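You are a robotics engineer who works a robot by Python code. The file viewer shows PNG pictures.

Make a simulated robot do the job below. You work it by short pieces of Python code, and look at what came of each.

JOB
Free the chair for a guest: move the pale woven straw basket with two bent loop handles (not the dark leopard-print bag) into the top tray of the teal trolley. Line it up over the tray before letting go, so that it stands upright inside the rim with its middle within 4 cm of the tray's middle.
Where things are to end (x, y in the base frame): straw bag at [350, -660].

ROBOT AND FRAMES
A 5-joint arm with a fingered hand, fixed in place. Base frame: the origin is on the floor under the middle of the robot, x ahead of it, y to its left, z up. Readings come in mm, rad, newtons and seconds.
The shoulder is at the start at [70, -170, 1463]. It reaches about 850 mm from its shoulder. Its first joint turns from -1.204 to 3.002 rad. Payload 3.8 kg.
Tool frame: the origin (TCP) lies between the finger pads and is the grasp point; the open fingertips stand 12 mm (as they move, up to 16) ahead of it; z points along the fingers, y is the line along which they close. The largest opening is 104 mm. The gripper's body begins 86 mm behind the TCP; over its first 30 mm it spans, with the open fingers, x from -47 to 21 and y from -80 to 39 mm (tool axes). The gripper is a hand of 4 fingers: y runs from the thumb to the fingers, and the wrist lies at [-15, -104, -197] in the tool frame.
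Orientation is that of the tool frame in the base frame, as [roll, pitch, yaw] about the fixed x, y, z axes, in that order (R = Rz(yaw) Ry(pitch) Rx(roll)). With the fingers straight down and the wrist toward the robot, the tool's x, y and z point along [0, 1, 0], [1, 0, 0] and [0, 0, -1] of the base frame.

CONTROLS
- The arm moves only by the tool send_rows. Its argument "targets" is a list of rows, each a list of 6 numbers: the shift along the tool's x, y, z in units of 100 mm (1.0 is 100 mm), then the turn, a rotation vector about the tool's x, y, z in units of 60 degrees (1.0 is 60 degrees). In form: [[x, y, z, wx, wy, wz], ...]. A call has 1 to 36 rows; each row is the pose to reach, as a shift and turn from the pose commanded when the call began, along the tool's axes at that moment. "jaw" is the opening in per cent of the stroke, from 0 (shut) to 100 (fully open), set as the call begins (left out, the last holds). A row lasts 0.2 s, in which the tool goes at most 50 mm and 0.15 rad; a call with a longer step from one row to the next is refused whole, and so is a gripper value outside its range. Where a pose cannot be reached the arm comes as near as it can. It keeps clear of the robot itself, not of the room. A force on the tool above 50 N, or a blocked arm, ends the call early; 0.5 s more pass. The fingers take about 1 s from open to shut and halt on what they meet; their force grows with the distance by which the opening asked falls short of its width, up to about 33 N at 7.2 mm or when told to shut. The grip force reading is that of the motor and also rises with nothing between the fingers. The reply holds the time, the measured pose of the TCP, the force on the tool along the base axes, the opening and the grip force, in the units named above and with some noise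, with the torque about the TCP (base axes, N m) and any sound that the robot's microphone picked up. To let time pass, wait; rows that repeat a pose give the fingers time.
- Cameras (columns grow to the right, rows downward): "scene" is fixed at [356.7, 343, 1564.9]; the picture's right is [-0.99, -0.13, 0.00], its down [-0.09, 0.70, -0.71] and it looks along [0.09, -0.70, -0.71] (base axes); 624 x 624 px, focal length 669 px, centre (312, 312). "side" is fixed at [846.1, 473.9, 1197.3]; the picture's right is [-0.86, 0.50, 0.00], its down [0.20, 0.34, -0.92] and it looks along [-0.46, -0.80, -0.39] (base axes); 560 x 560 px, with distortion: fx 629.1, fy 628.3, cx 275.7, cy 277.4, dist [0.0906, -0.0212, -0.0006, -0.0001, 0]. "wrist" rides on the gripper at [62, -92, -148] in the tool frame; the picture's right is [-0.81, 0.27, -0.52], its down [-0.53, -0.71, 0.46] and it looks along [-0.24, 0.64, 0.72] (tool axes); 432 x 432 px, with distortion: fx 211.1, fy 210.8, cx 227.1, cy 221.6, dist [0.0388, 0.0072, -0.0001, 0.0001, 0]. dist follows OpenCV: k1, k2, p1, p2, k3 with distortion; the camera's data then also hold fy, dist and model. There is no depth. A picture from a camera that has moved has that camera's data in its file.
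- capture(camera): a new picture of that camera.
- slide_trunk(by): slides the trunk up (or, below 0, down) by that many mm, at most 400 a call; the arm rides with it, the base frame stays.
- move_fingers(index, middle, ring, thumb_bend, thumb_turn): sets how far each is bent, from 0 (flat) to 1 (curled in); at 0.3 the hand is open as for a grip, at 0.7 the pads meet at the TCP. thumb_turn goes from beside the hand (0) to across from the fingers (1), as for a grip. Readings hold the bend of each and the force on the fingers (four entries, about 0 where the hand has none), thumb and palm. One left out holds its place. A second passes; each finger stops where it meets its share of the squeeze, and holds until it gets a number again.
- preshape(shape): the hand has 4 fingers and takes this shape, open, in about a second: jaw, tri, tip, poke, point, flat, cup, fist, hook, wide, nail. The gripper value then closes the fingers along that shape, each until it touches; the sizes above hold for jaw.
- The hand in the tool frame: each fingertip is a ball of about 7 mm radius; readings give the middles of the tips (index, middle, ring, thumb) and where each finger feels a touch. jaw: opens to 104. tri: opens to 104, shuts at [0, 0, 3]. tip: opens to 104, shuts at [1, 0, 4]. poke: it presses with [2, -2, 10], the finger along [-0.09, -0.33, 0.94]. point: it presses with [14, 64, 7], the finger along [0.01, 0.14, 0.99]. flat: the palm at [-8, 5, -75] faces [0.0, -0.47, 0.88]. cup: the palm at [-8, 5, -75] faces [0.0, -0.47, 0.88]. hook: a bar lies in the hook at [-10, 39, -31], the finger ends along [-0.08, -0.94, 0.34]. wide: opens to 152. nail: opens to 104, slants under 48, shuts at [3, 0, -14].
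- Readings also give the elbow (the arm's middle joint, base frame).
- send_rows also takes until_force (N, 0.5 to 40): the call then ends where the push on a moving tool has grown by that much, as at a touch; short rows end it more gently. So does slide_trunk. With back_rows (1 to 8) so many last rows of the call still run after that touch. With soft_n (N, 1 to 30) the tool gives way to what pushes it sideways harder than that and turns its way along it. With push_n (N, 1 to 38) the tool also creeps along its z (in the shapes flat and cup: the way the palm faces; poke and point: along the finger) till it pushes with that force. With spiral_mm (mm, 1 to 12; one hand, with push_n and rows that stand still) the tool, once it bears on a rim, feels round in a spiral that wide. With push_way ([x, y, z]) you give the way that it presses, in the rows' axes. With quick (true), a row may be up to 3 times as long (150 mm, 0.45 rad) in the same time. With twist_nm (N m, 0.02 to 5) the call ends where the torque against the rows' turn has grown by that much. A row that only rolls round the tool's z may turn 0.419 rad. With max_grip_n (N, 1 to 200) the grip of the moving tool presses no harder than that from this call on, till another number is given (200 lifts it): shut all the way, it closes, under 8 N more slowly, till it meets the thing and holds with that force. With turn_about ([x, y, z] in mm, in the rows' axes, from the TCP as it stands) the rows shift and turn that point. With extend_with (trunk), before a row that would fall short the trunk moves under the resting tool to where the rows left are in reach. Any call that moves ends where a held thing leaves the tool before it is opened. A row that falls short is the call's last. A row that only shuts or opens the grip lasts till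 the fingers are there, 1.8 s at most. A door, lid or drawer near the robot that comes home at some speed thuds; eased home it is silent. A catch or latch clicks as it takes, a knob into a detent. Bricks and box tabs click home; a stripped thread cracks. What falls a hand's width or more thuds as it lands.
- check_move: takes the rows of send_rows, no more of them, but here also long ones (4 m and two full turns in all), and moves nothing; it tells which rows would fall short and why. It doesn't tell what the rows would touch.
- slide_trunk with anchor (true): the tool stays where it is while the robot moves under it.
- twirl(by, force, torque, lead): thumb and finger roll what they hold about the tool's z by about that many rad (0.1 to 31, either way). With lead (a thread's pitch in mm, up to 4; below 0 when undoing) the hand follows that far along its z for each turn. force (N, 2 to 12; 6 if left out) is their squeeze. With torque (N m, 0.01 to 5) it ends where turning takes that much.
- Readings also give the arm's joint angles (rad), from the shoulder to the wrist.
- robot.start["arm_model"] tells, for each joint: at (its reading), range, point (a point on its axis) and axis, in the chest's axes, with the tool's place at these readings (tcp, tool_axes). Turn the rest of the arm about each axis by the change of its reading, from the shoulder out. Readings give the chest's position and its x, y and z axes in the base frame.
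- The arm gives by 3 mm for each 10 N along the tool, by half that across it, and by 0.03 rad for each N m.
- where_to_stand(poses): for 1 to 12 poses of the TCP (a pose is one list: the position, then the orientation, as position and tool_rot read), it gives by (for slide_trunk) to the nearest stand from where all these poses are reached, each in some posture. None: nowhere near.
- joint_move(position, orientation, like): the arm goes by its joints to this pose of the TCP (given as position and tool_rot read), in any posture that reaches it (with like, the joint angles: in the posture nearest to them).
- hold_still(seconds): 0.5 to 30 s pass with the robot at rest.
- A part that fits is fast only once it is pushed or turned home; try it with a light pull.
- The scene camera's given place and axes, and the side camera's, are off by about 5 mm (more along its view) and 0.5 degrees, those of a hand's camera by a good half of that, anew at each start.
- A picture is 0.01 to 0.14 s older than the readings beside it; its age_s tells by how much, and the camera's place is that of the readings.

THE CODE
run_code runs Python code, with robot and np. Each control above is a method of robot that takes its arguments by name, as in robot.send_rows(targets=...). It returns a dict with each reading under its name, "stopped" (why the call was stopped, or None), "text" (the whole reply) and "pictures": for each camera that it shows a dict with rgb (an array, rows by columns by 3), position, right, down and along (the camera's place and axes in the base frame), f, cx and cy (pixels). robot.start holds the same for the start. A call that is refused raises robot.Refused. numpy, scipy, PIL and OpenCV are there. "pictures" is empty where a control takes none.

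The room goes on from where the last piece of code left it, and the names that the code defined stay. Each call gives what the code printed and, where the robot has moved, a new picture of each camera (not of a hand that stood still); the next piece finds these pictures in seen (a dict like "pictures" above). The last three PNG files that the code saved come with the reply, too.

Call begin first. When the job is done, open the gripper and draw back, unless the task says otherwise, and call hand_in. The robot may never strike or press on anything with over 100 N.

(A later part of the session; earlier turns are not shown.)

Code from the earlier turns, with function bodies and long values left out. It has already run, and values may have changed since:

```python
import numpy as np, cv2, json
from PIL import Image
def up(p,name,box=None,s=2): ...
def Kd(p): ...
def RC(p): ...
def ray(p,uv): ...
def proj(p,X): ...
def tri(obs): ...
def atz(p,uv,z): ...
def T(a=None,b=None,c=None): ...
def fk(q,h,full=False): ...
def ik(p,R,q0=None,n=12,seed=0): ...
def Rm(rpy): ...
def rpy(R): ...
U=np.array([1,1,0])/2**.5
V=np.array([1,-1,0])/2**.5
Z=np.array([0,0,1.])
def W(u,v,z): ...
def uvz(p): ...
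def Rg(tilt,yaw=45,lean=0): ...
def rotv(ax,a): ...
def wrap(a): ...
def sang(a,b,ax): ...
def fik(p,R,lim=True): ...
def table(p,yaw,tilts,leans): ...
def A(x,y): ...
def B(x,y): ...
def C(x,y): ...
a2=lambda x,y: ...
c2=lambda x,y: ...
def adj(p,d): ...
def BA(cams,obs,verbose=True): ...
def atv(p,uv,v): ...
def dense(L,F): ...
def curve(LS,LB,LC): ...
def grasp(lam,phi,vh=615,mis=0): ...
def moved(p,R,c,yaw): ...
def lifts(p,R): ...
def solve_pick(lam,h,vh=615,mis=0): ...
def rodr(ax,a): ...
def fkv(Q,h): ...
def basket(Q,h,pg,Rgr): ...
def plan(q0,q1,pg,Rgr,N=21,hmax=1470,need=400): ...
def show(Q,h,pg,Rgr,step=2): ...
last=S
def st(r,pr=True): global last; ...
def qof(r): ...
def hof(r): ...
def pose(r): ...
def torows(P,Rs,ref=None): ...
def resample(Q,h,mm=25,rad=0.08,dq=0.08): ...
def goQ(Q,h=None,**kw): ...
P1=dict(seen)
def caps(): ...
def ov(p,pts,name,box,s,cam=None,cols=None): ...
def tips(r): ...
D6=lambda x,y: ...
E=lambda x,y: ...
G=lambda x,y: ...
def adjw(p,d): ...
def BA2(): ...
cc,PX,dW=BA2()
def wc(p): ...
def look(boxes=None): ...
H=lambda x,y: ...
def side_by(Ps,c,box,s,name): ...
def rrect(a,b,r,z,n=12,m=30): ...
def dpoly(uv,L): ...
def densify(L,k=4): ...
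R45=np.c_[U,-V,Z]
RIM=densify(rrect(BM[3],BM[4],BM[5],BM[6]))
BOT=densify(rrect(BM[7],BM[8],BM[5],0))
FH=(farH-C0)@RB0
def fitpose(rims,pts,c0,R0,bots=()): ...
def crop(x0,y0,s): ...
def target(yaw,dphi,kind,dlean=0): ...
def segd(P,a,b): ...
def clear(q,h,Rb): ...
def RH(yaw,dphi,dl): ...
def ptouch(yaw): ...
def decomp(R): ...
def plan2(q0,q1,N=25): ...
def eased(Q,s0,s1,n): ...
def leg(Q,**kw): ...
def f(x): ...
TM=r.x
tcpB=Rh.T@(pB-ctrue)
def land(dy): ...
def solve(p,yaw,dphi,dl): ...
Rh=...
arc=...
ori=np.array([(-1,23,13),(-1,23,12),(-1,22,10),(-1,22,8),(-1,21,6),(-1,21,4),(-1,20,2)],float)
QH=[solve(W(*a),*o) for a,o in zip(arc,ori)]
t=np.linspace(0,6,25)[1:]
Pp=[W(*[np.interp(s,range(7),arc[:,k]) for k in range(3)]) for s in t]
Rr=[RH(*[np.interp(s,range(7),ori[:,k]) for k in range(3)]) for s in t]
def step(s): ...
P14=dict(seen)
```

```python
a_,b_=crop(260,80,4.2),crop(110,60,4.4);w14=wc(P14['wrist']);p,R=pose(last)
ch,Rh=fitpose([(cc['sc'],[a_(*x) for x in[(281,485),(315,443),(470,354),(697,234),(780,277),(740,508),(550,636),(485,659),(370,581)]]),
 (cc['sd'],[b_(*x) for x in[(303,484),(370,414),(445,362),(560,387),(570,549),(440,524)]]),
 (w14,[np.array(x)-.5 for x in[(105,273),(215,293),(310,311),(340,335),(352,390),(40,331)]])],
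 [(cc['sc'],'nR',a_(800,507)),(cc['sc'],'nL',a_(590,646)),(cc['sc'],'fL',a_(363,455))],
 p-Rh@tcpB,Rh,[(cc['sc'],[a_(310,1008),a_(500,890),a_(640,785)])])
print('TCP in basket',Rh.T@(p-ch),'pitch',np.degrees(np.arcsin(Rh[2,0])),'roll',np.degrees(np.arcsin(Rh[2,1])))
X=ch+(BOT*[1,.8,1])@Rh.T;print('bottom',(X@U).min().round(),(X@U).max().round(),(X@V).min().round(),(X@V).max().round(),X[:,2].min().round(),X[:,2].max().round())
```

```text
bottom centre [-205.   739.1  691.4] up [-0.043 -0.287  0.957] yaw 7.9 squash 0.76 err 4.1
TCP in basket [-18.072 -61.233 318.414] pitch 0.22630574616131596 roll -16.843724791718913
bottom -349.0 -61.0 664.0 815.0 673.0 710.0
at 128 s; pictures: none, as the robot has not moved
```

```python
r=st(robot.send_rows(targets=[[0]*6]*5,jaw=0,max_grip_n=4));print(r['mean force'],r['finger forces'])
def step2(a,o):
    q,h=solve(W(*a),*o);dh=h-hof(last)
    if dh>5: st(robot.slide_trunk(by=float(dh*0.4)),False)
    p,R,_=fkv(eased(np.linspace(qof(last),q,3),0,2,4),hof(last))
    r=st(robot.send_rows(targets=torows(p,R)),False)
    if r['stopped']: print(r['text']);return False
    z1=r['position'][2];F1=r['wrist_force'];dz=a[2]-z1
    if abs(dz)>1.5: r=st(robot.slide_trunk(by=float(dz)),False)
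    r=st(robot.hold_still(seconds=0.6),False)
    print(uvz(np.array(r['position'])),'dip z',z1,F1,'F',r['mean force'],'h',r['chest position'][2],r['finger forces'][:5])
    return np.abs(r['mean force']).max()<6
for a,o in [((-228,720,1014),(-1,22,9)),((-227,732,1011),(-1,22,8)),((-226,744,1008),(-1,21.5,7)),((-224.5,756,1004),(-1,21,6))]:
    if not step2(a,o): break
```

```text
t 129.0 stop None p [ 339.  -663.3 1013.3] [-229.3  708.7 1013.3] rpy [ 2.776 -0.541  1.016] 
  q [ 2.501  0.944  0.579 -1.885 -0.199] h 757.6 F [-0.6, 0.5, 0.4] T [0.04, 0.0, -0.05] w 0.1 g 4.0
[0.6, 0.37, 1.57] [5.0, 0.1, 0.0, 0.1, 4.9, 0.0]
[-227.8  720.3 1013. ] dip z 1009.6 [-0.8, -0.5, 1.4] F [0.22, -0.28, 0.45] h 763.1 [5.1, 0.0, 0.1, 0.1, 4.9]
[-225.5  732.1 1010.4] dip z 1005.8 [0.5, 0.3, 2.5] F [0.39, -0.45, 0.15] h 768.1 [5.4, 0.0, 0.0, 0.1, 4.7]
[-227.1  744.2 1009. ] dip z 1002.9 [0.6, -0.3, 2.0] F [0.47, -0.18, -0.33] h 779.1 [4.9, 0.0, 0.1, 0.1, 4.6]
[-225.1  756.1 1003.6] dip z 1000.7 [0.0, -0.2, 0.9] F [0.43, -0.23, -0.15] h 786.7 [5.0, 0.0, 0.0, 0.0, 4.8]
at 141 s; pictures: scene, wrist, side
```

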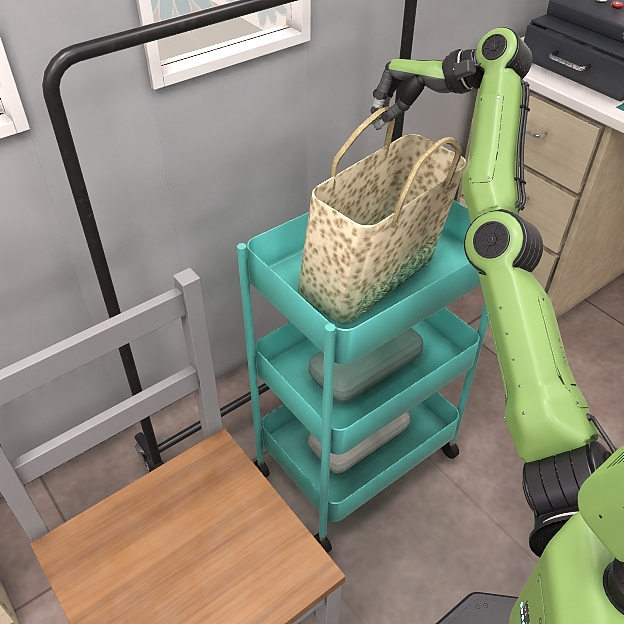

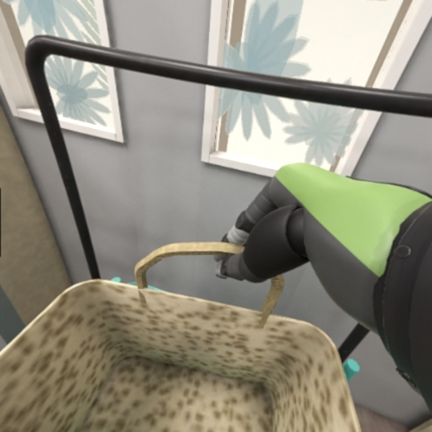

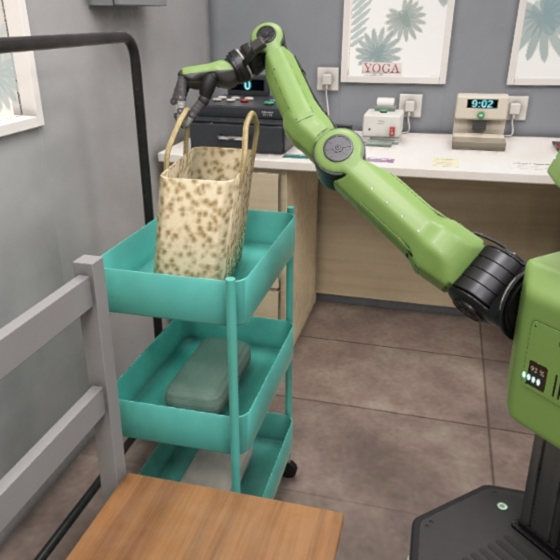

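```python
for a,o in [((-223,768,1000),(-1,21,5)),((-221,779,996),(-1,20.5,3.5))]:
    if not step2(a,o): break
P15=caps();up(P15['scene'],'a.png',(260,80,510,350),4.2);up(P15['side'],'b.png',(110,60,330,310),4.4)
```

```text
[-222.7  765.7  998.5] dip z 997.7 [-0.5, 0.3, -2.6] F [0.36, -0.03, -0.38] h 790.4 [4.4, 0.0, 0.2, 0.0, 5.1]
[-222.6  778.2  994.6] dip z 989.2 [-0.4, -0.4, 0.1] F [0.23, -0.64, -1.07] h 801.3 [1.7, 0.1, 1.0, 0.0, 2.3]
at 148 s; pictures: scene, wrist, side, a.png, b.png
```

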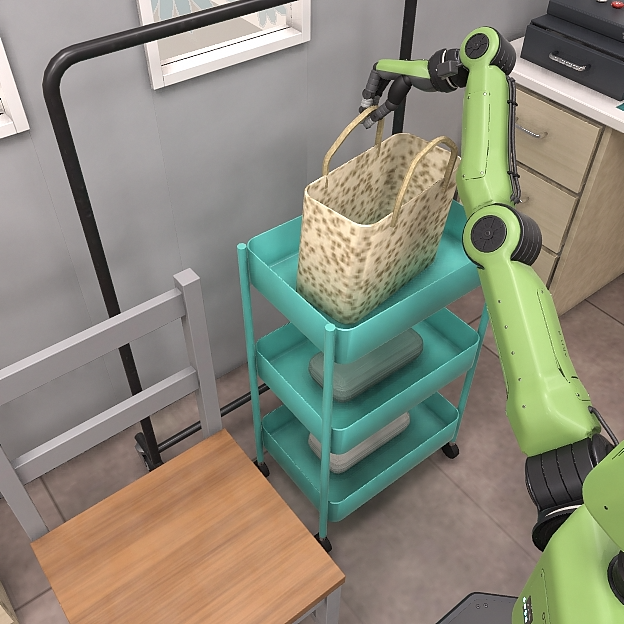

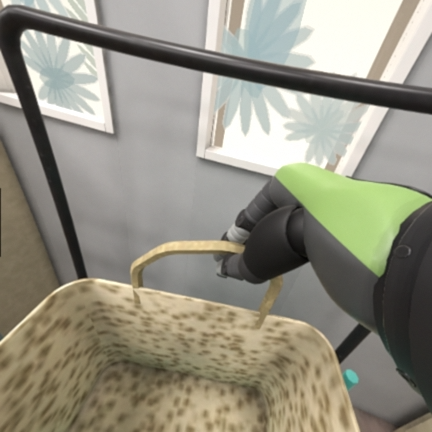

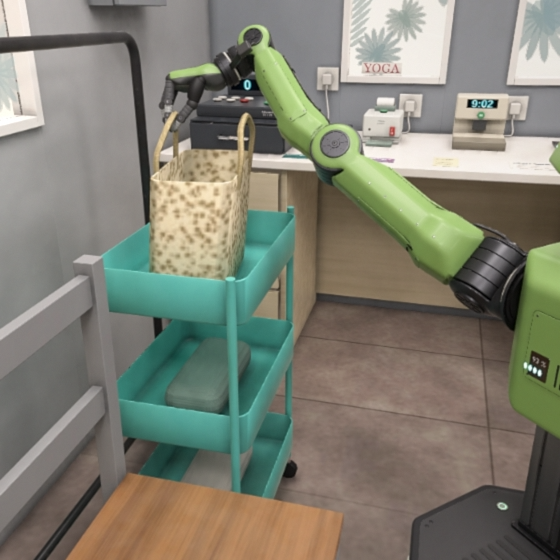

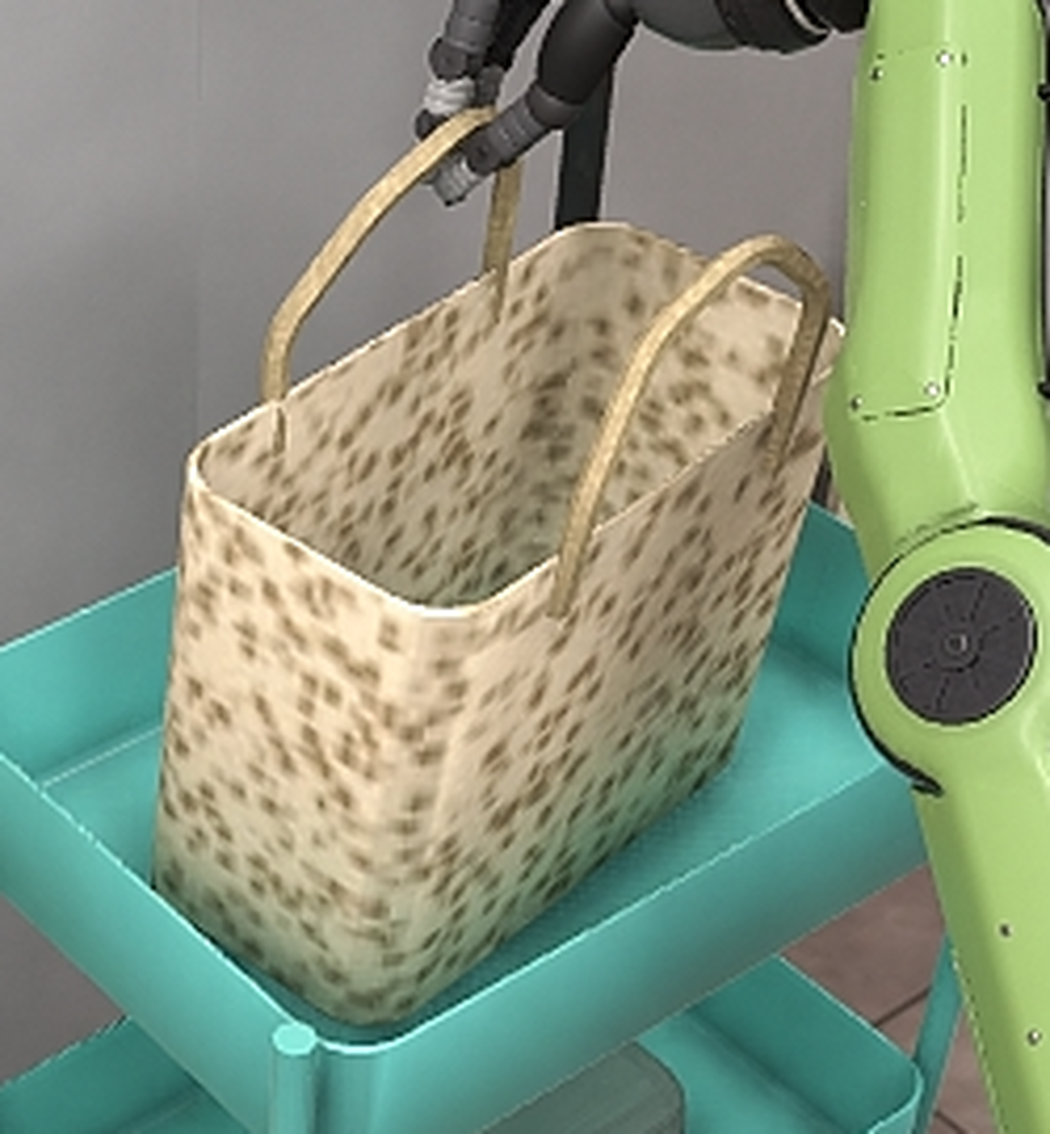

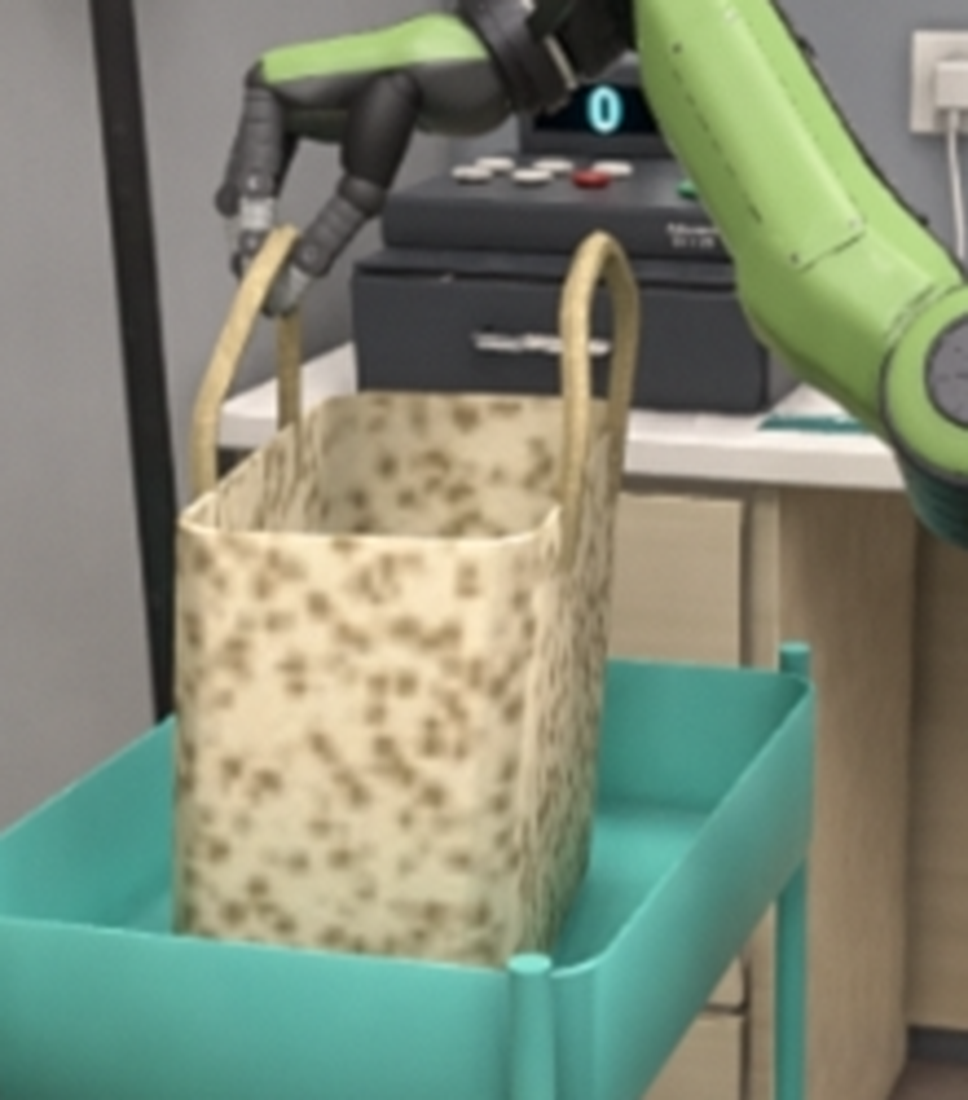

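```python
w15=wc(P15['wrist']);p,R=pose(last)
ch,Rh=fitpose([(cc['sc'],[a_(*x) for x in[(192,465),(230,425),(400,327),(600,224),(690,254),(690,465),(510,586),(440,612),(310,548)]]),
 (cc['sd'],[b_(*x) for x in[(183,519),(250,461),(350,396),(480,396),(490,541),(340,537)]]),
 (w15,[np.array(x)-.5 for x in[(85,280),(200,302),(300,322),(332,350),(350,400),(25,324)]])],
 [(cc['sc'],'nR',a_(772,468)),(cc['sc'],'nL',a_(559,615)),(cc['sc'],'fL',a_(281,455)),(cc['sc'],'fR',a_(498,320))],
 W(-210,720,675),rotv(Z,.14)@R45,[(cc['sc'],[a_(370,1025),a_(520,932),a_(680,808)])])
print('TCP in basket',Rh.T@(p-ch),'pitch',np.degrees(np.arcsin(Rh[2,0])),'roll',np.degrees(np.arcsin(Rh[2,1])),ch)
ov(P15['scene'],[ch+RIM@Rh.T,ch+BOT@Rh.T,ch+FH@Rh.T],'a.png',(260,80,510,350),3.5,cc['sc'])
```

```text
bottom centre [-214.8  721.3  670.7] up [-0.011 -0.038  0.999] yaw 8.9 squash 0.92 err 4.8
TCP in basket [-14.917 -67.791 321.595] pitch 0.28390005764150433 roll -2.255409929337689 [ 358.127 -661.897  670.664]
at 148 s; pictures: a.png
```

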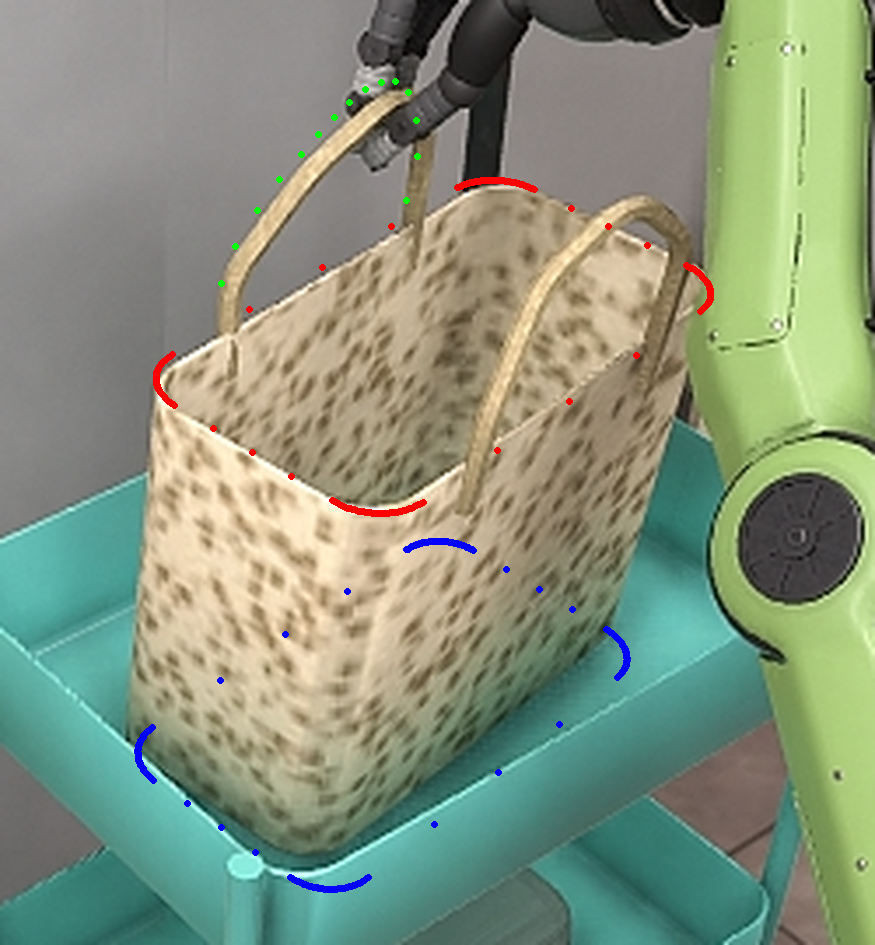

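```python
for a,o in [((-220,787,991),(-1,20,2.5)),((-219.5,793,988),(-1,20,2))]:
    if not step2(a,o): break
r=st(robot.hold_still(seconds=1));print(r['mean force'],r['touch'])
P16=caps();side_by([P15,P16],'side',(120,60,320,310),3.2,'b.png')
```

```text
time_s: 149.7
position: [402.6, -710.3, 987.3]
tool_rot: [2.837, -0.431, 0.933]
wrist_force: [2.0, -1.9, 1.6]
wrist_torque: [0.04, 0.14, 0.02]
width: 0.1
grip_force: 3.7
shape: jaw
bend: [0.7, 0.71, 0.71, 0.7, 1.0]
finger forces: [2.6, 0.0, 0.0, 0.0, 0.0, 0.0]
fingertips: [[5.7, 1.0, 3.4], [-10.7, -0.2, 4.8], [-27.4, 0.9, 0.3], [-0.9, -6.9, 4.1]]
touch: [[6.4, 6.3, -37.4], -, -, -]
joint angles: [2.356, 0.986, 0.0, 0.41, 0.0, -1.627, -0.253]
elbow: [181.2, -452.4, 956.8]
joints allow a turn about the tool's z of: [0.0, 0.0]
trunk travel left (down, up): [-257.0, 683.0]
chest position: [-0.2, -0.8, 804.3]
chest axes: [[1.0, 0.0001, -0.0002], [-0.0001, 1.0, 0.0002], [0.0002, -0.0002, 1.0]]
stopped in row 4: the held thing left the tool; the commanded pose is now the measured one
t 150.8 stop None p [ 402.4 -710.5  986.8] [-217.9  786.9  986.8] rpy [ 2.84  -0.431  0.931] 
  q [ 2.356  0.986  0.408 -1.627 -0.253] h 804.3 F [1.3, -0.7, 2.2] T [0.02, 0.05, 0.0] w 0.1 g 4.0
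[1.48, -0.77, 1.88] [[7.1, 6.0, -37.9], None, None, None]
at 151 s; pictures: scene, wrist, side, b.png
```

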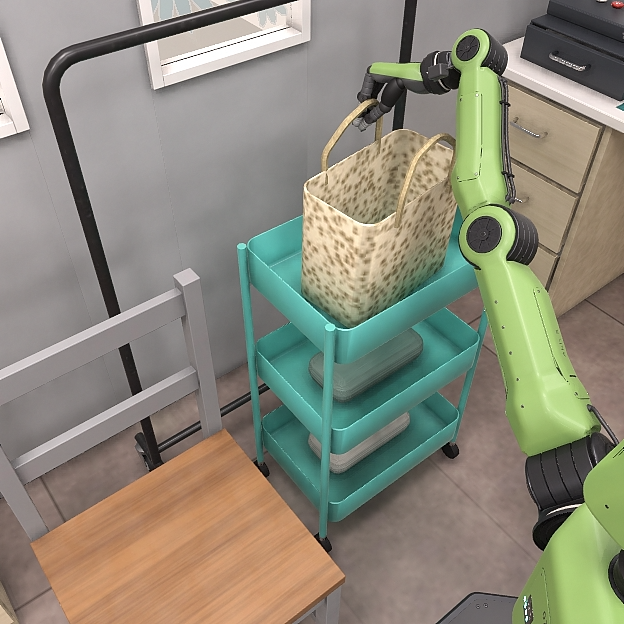

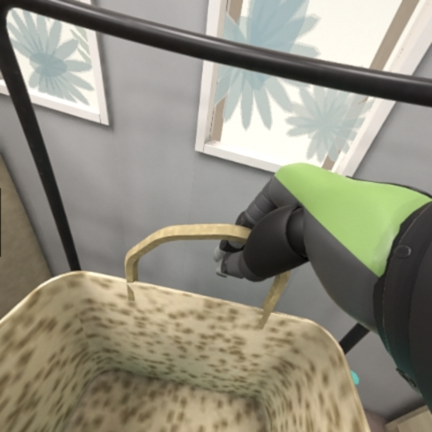

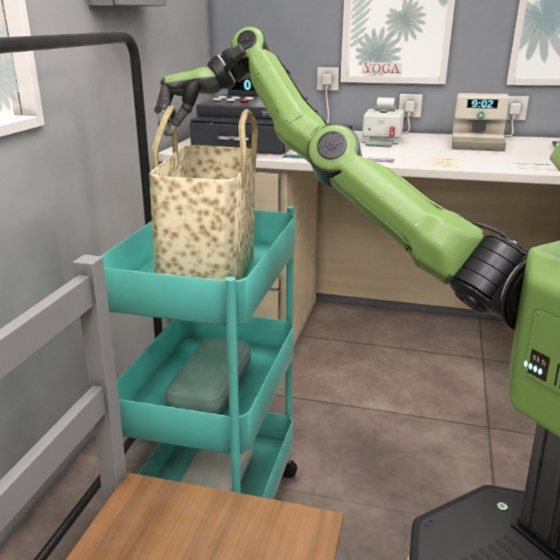

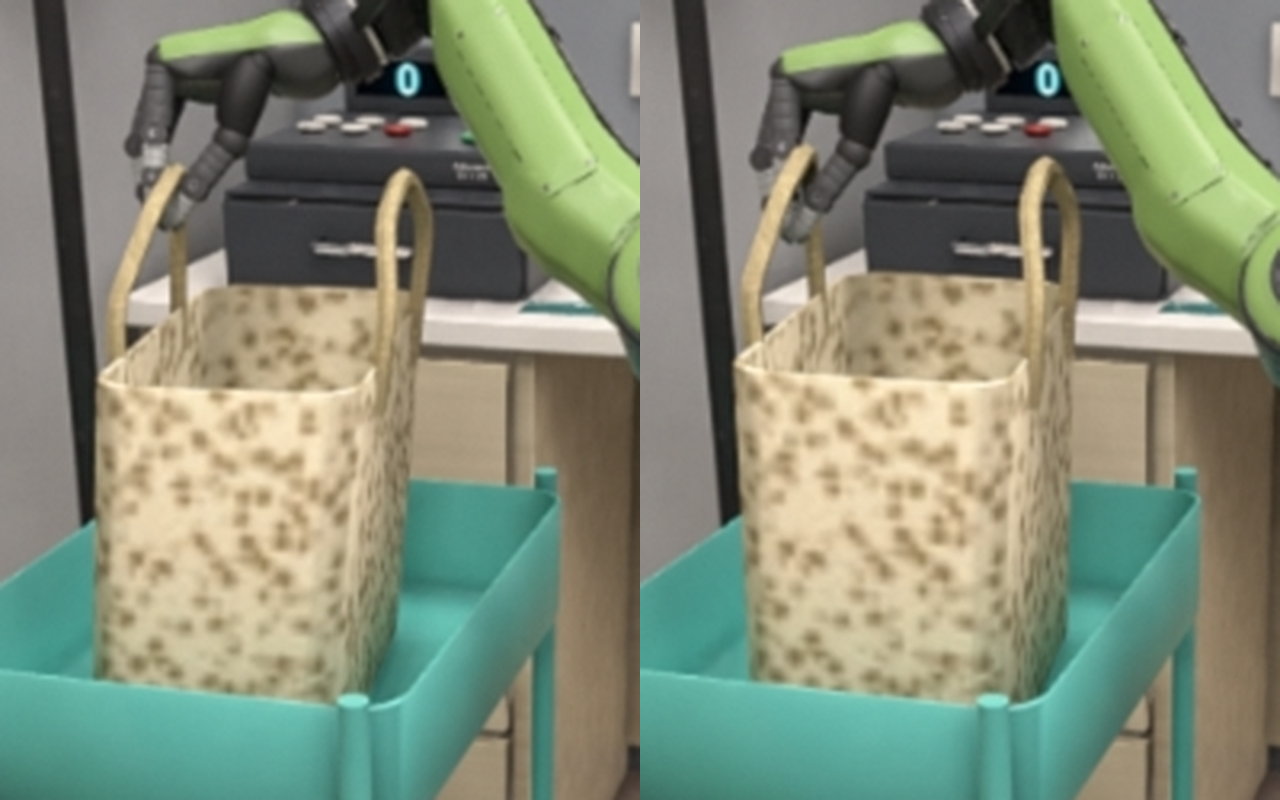

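```python
r=st(robot.send_rows(targets=[[0]*6]*3,jaw=25,max_grip_n=200));print(r['finger forces'])
r=st(robot.send_rows(targets=[[0]*6]*4,jaw=80));print(r['finger forces'],r['mean force'])
if max(r['finger forces'])<0.6:
    r=st(robot.slide_trunk(by=70,until_force=3))
```

```text
t 155.4 stop None p [ 400.6 -711.8  986.5] [-220.1  786.6  986.5] rpy [ 2.837 -0.432  0.934] 
  q [ 2.358  0.988  0.407 -1.623 -0.255] h 804.3 F [0.6, -0.6, -0.1] T [0.01, 0.0, 0.0] w 24.8 g 0.0
[0.1, 0.0, 0.1, 0.0, 0.0, 0.1]
t 157.0 stop None p [ 400.6 -711.8  986.5] [-220.1  786.6  986.5] rpy [ 2.837 -0.432  0.934] 
  q [ 2.358  0.988  0.407 -1.623 -0.255] h 804.3 F [0.3, 0.2, 0.2] T [-0.01, 0.01, -0.01] w 84.9 g 0.0
[0.1, 0.1, 0.0, 0.1, 0.0, 0.0] [-0.05, 0.1, -0.16]
t 161.9 stop None p [ 401.5 -711.2 1056.9] [-219.   786.8 1056.9] rpy [ 2.832 -0.433  0.934] 
  q [ 2.358  0.988  0.408 -1.623 -0.255] h 872.2 F [-0.4, 0.7, -0.1] T [-0.05, 0.03, -0.01] w 84.9 g 0.0
at 162 s; pictures: scene, wrist, side
```

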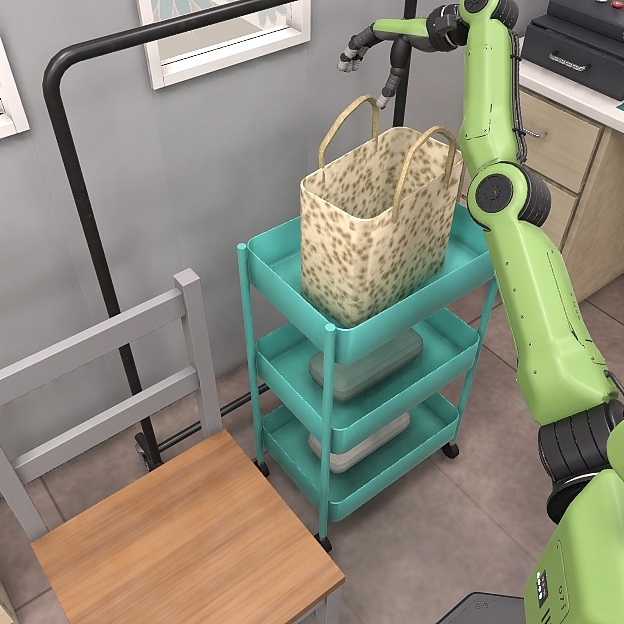

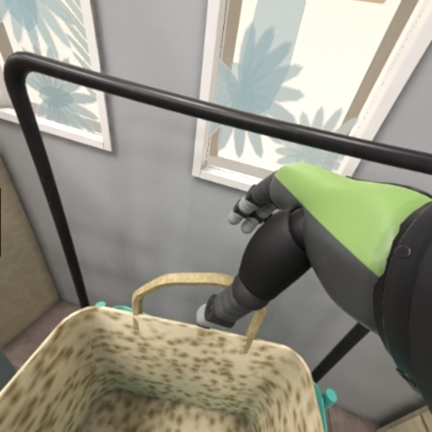

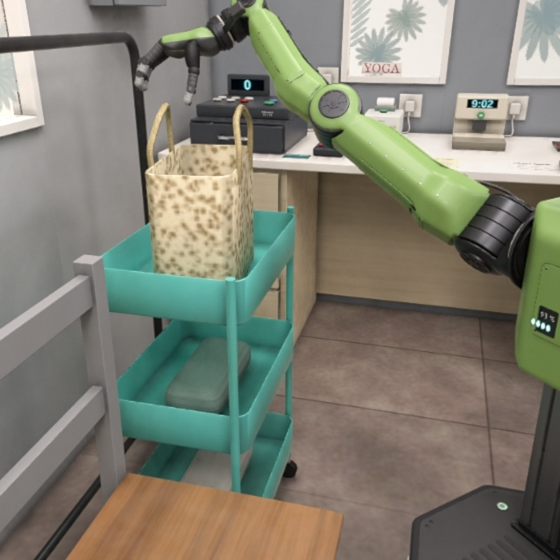

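```python
st(robot.slide_trunk(by=260));st(robot.hold_still(seconds=2))
P17=caps();up(P17['scene'],'a.png',(230,80,530,370),3.8);up(P17['side'],'b.png',(90,80,320,330),4.4)
d=np.abs(P17['scene']['rgb'].astype(int)-P1['scene']['rgb'].astype(int)).max(2)
Image.fromarray(np.clip(d*4,0,255).astype(np.uint8)).save('c.png')
```

```text
t 165.3 stop None p [ 401.5 -712.  1316.4] [-219.6  787.4 1316.4] rpy [ 2.834 -0.433  0.933] 
  q [ 2.358  0.988  0.407 -1.623 -0.255] h 1133.8 F [-0.6, 0.5, 0.0] T [-0.01, 0.0, -0.01] w 84.9 g 0.1
t 167.3 stop None p [ 401.7 -711.4 1315.9] [-219.   787.1 1315.9] rpy [ 2.834 -0.433  0.933] 
  q [ 2.358  0.988  0.408 -1.623 -0.255] h 1133.8 F [0.4, -0.7, 0.0] T [-0.02, -0.01, -0.04] w 84.9 g 0.2
at 167 s; pictures: scene, wrist, side, a.png, b.png, c.png
```

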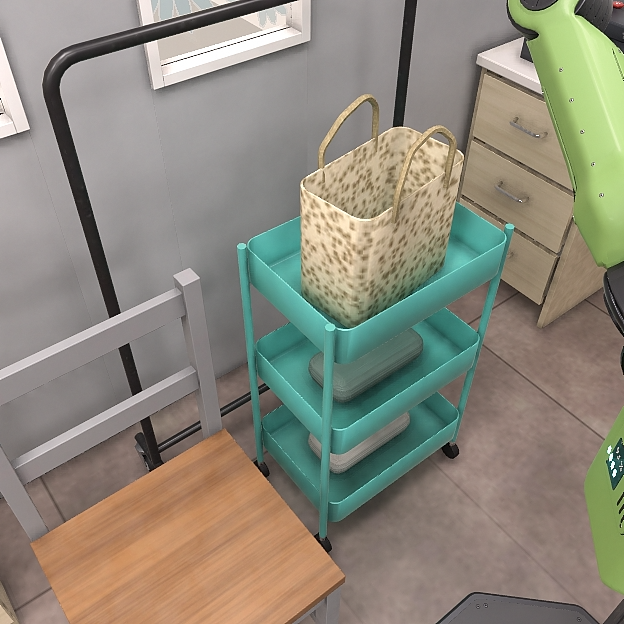

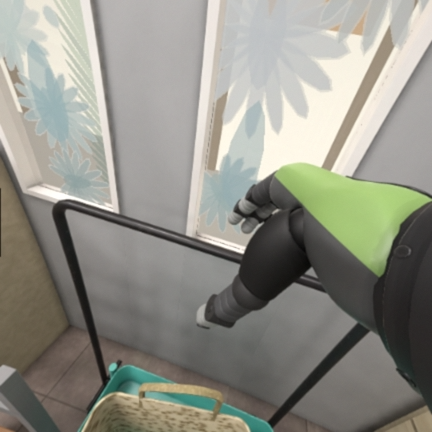

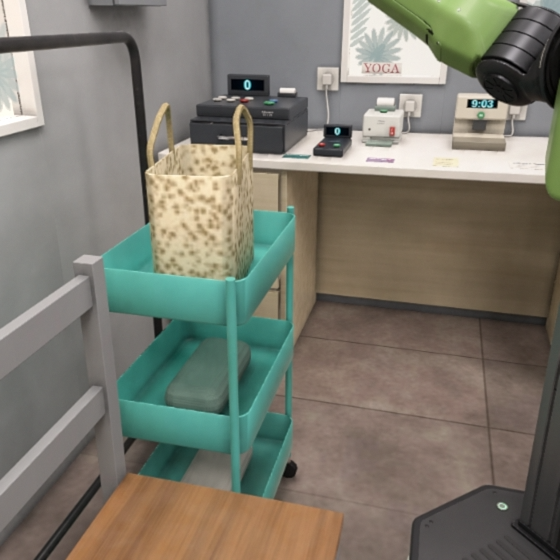

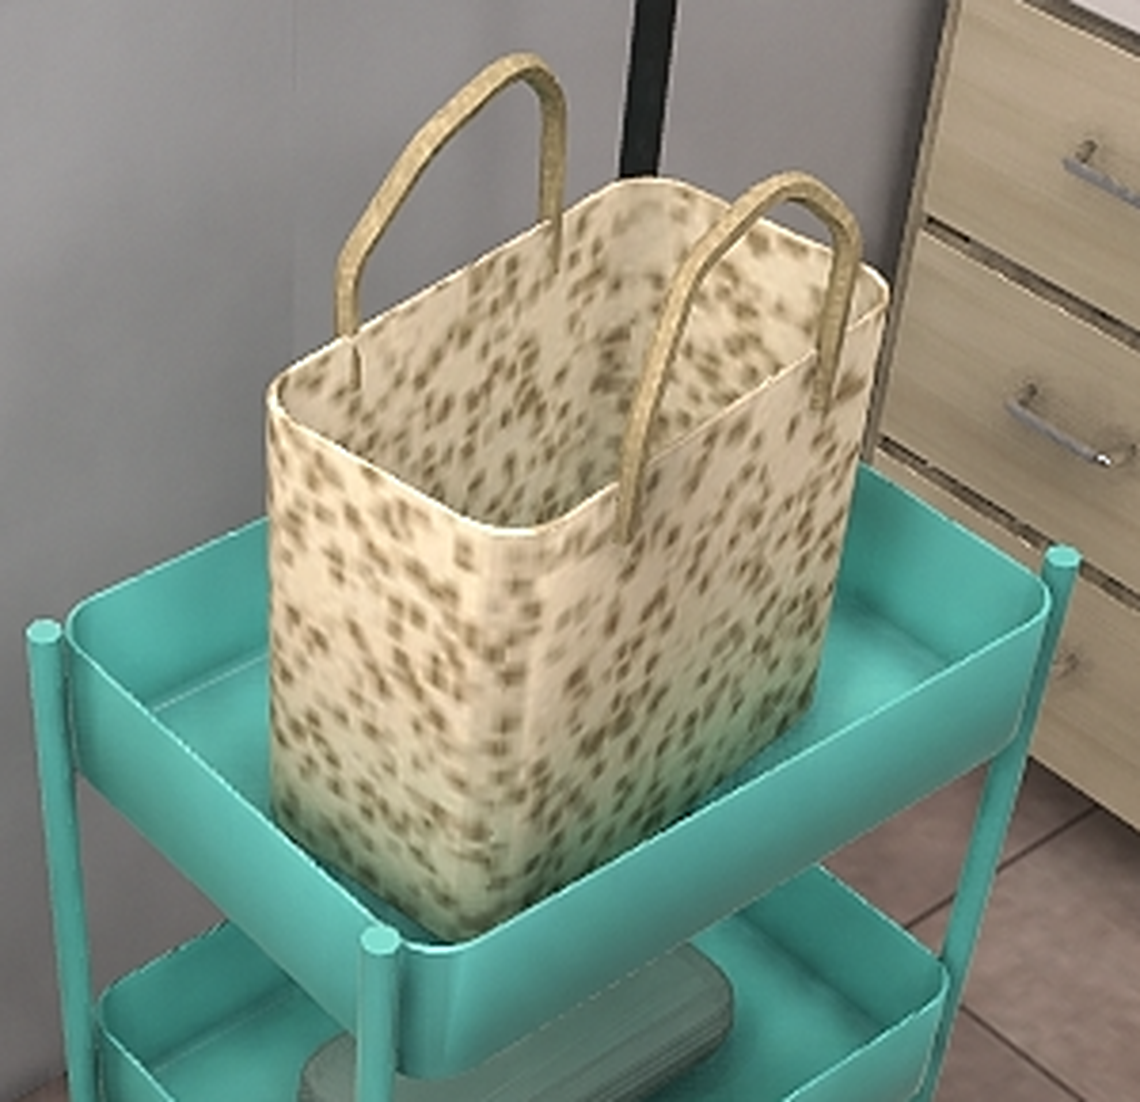

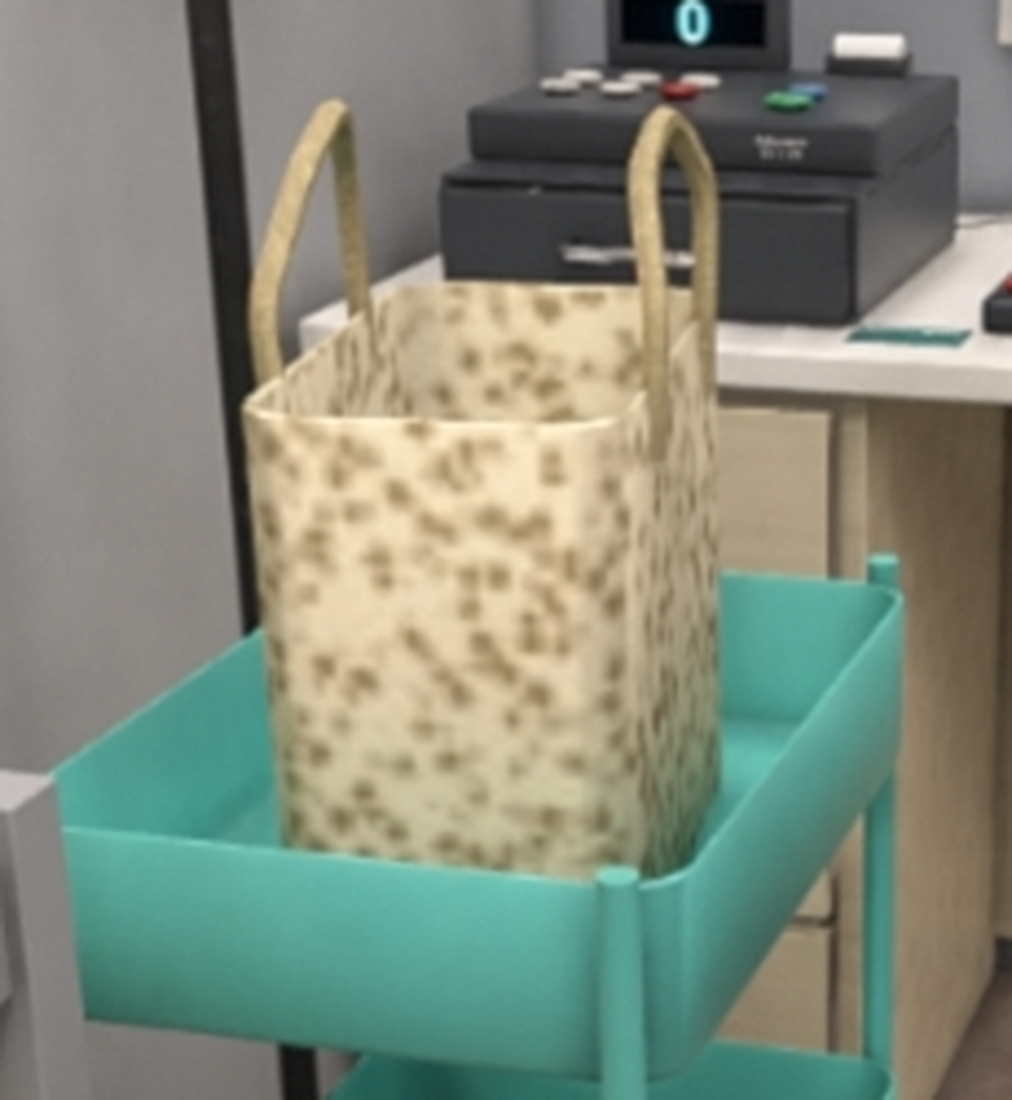

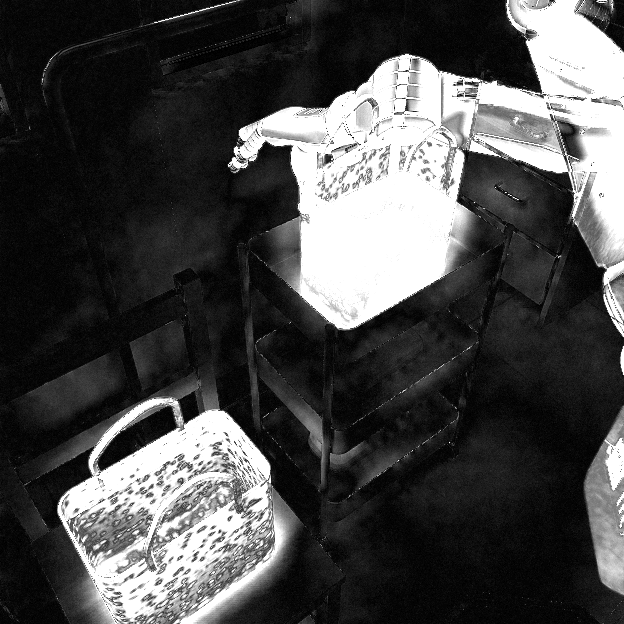

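```python
a_,b_=crop(230,80,3.8),crop(90,80,4.4);w17=wc(P17['wrist'])
ch,Rh=fitpose([(cc['sc'],[a_(*x) for x in[(272,395),(310,355),(460,274),(640,179),(790,231),(886,290),(740,400),(580,508),(505,533),(380,471)]]),
 (cc['sd'],[b_(*x) for x in[(247,408),(320,346),(420,285),(560,286),(570,425),(400,420)]])],
 [(cc['sc'],'nR',a_(821,412)),(cc['sc'],'nL',a_(622,541)),(cc['sc'],'fL',a_(358,390)),(cc['sc'],'fR',a_(556,273)),(cc['sd'],'nL',b_(660,459))],
 W(-215,712,680),rotv(Z,.14)@R45)
mid=ch+Rh[:,2]*125
print('middle',mid.round(1),'off target',np.linalg.norm(mid[:2]-[350,-660]).round(1),'off tray middle',np.linalg.norm(mid[:2]-W(TM[0],TM[1],0)[:2]).round(1),'lean',np.degrees(np.arccos(Rh[2,2])).round(1))
X=ch+BOT@Rh.T;print('bottom u,v',(X@U).min().round(),(X@U).max().round(),(X@V).min().round(),(X@V).max().round(),'tray',TM[0]-TM[3],TM[0]+TM[3],TM[1]-TM[4],TM[1]+TM[4])
```

```text
bottom centre [-212.4  709.2  684.4] up [0.002 0.009 1.   ] yaw 8.1 squash 1.01 err 1.2
middle [ 352.2 -652.3  809.4] off target 8.0 off tray middle 9.3 lean 0.5
bottom u,v -359.0 -66.0 615.0 803.0 tray -428.48199598965897 -6.234205710053061 570.110065879237 865.9932761592909
at 167 s; pictures: none, as the robot has not moved
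```

Request:
hand_in()

```text
Handed in.
```

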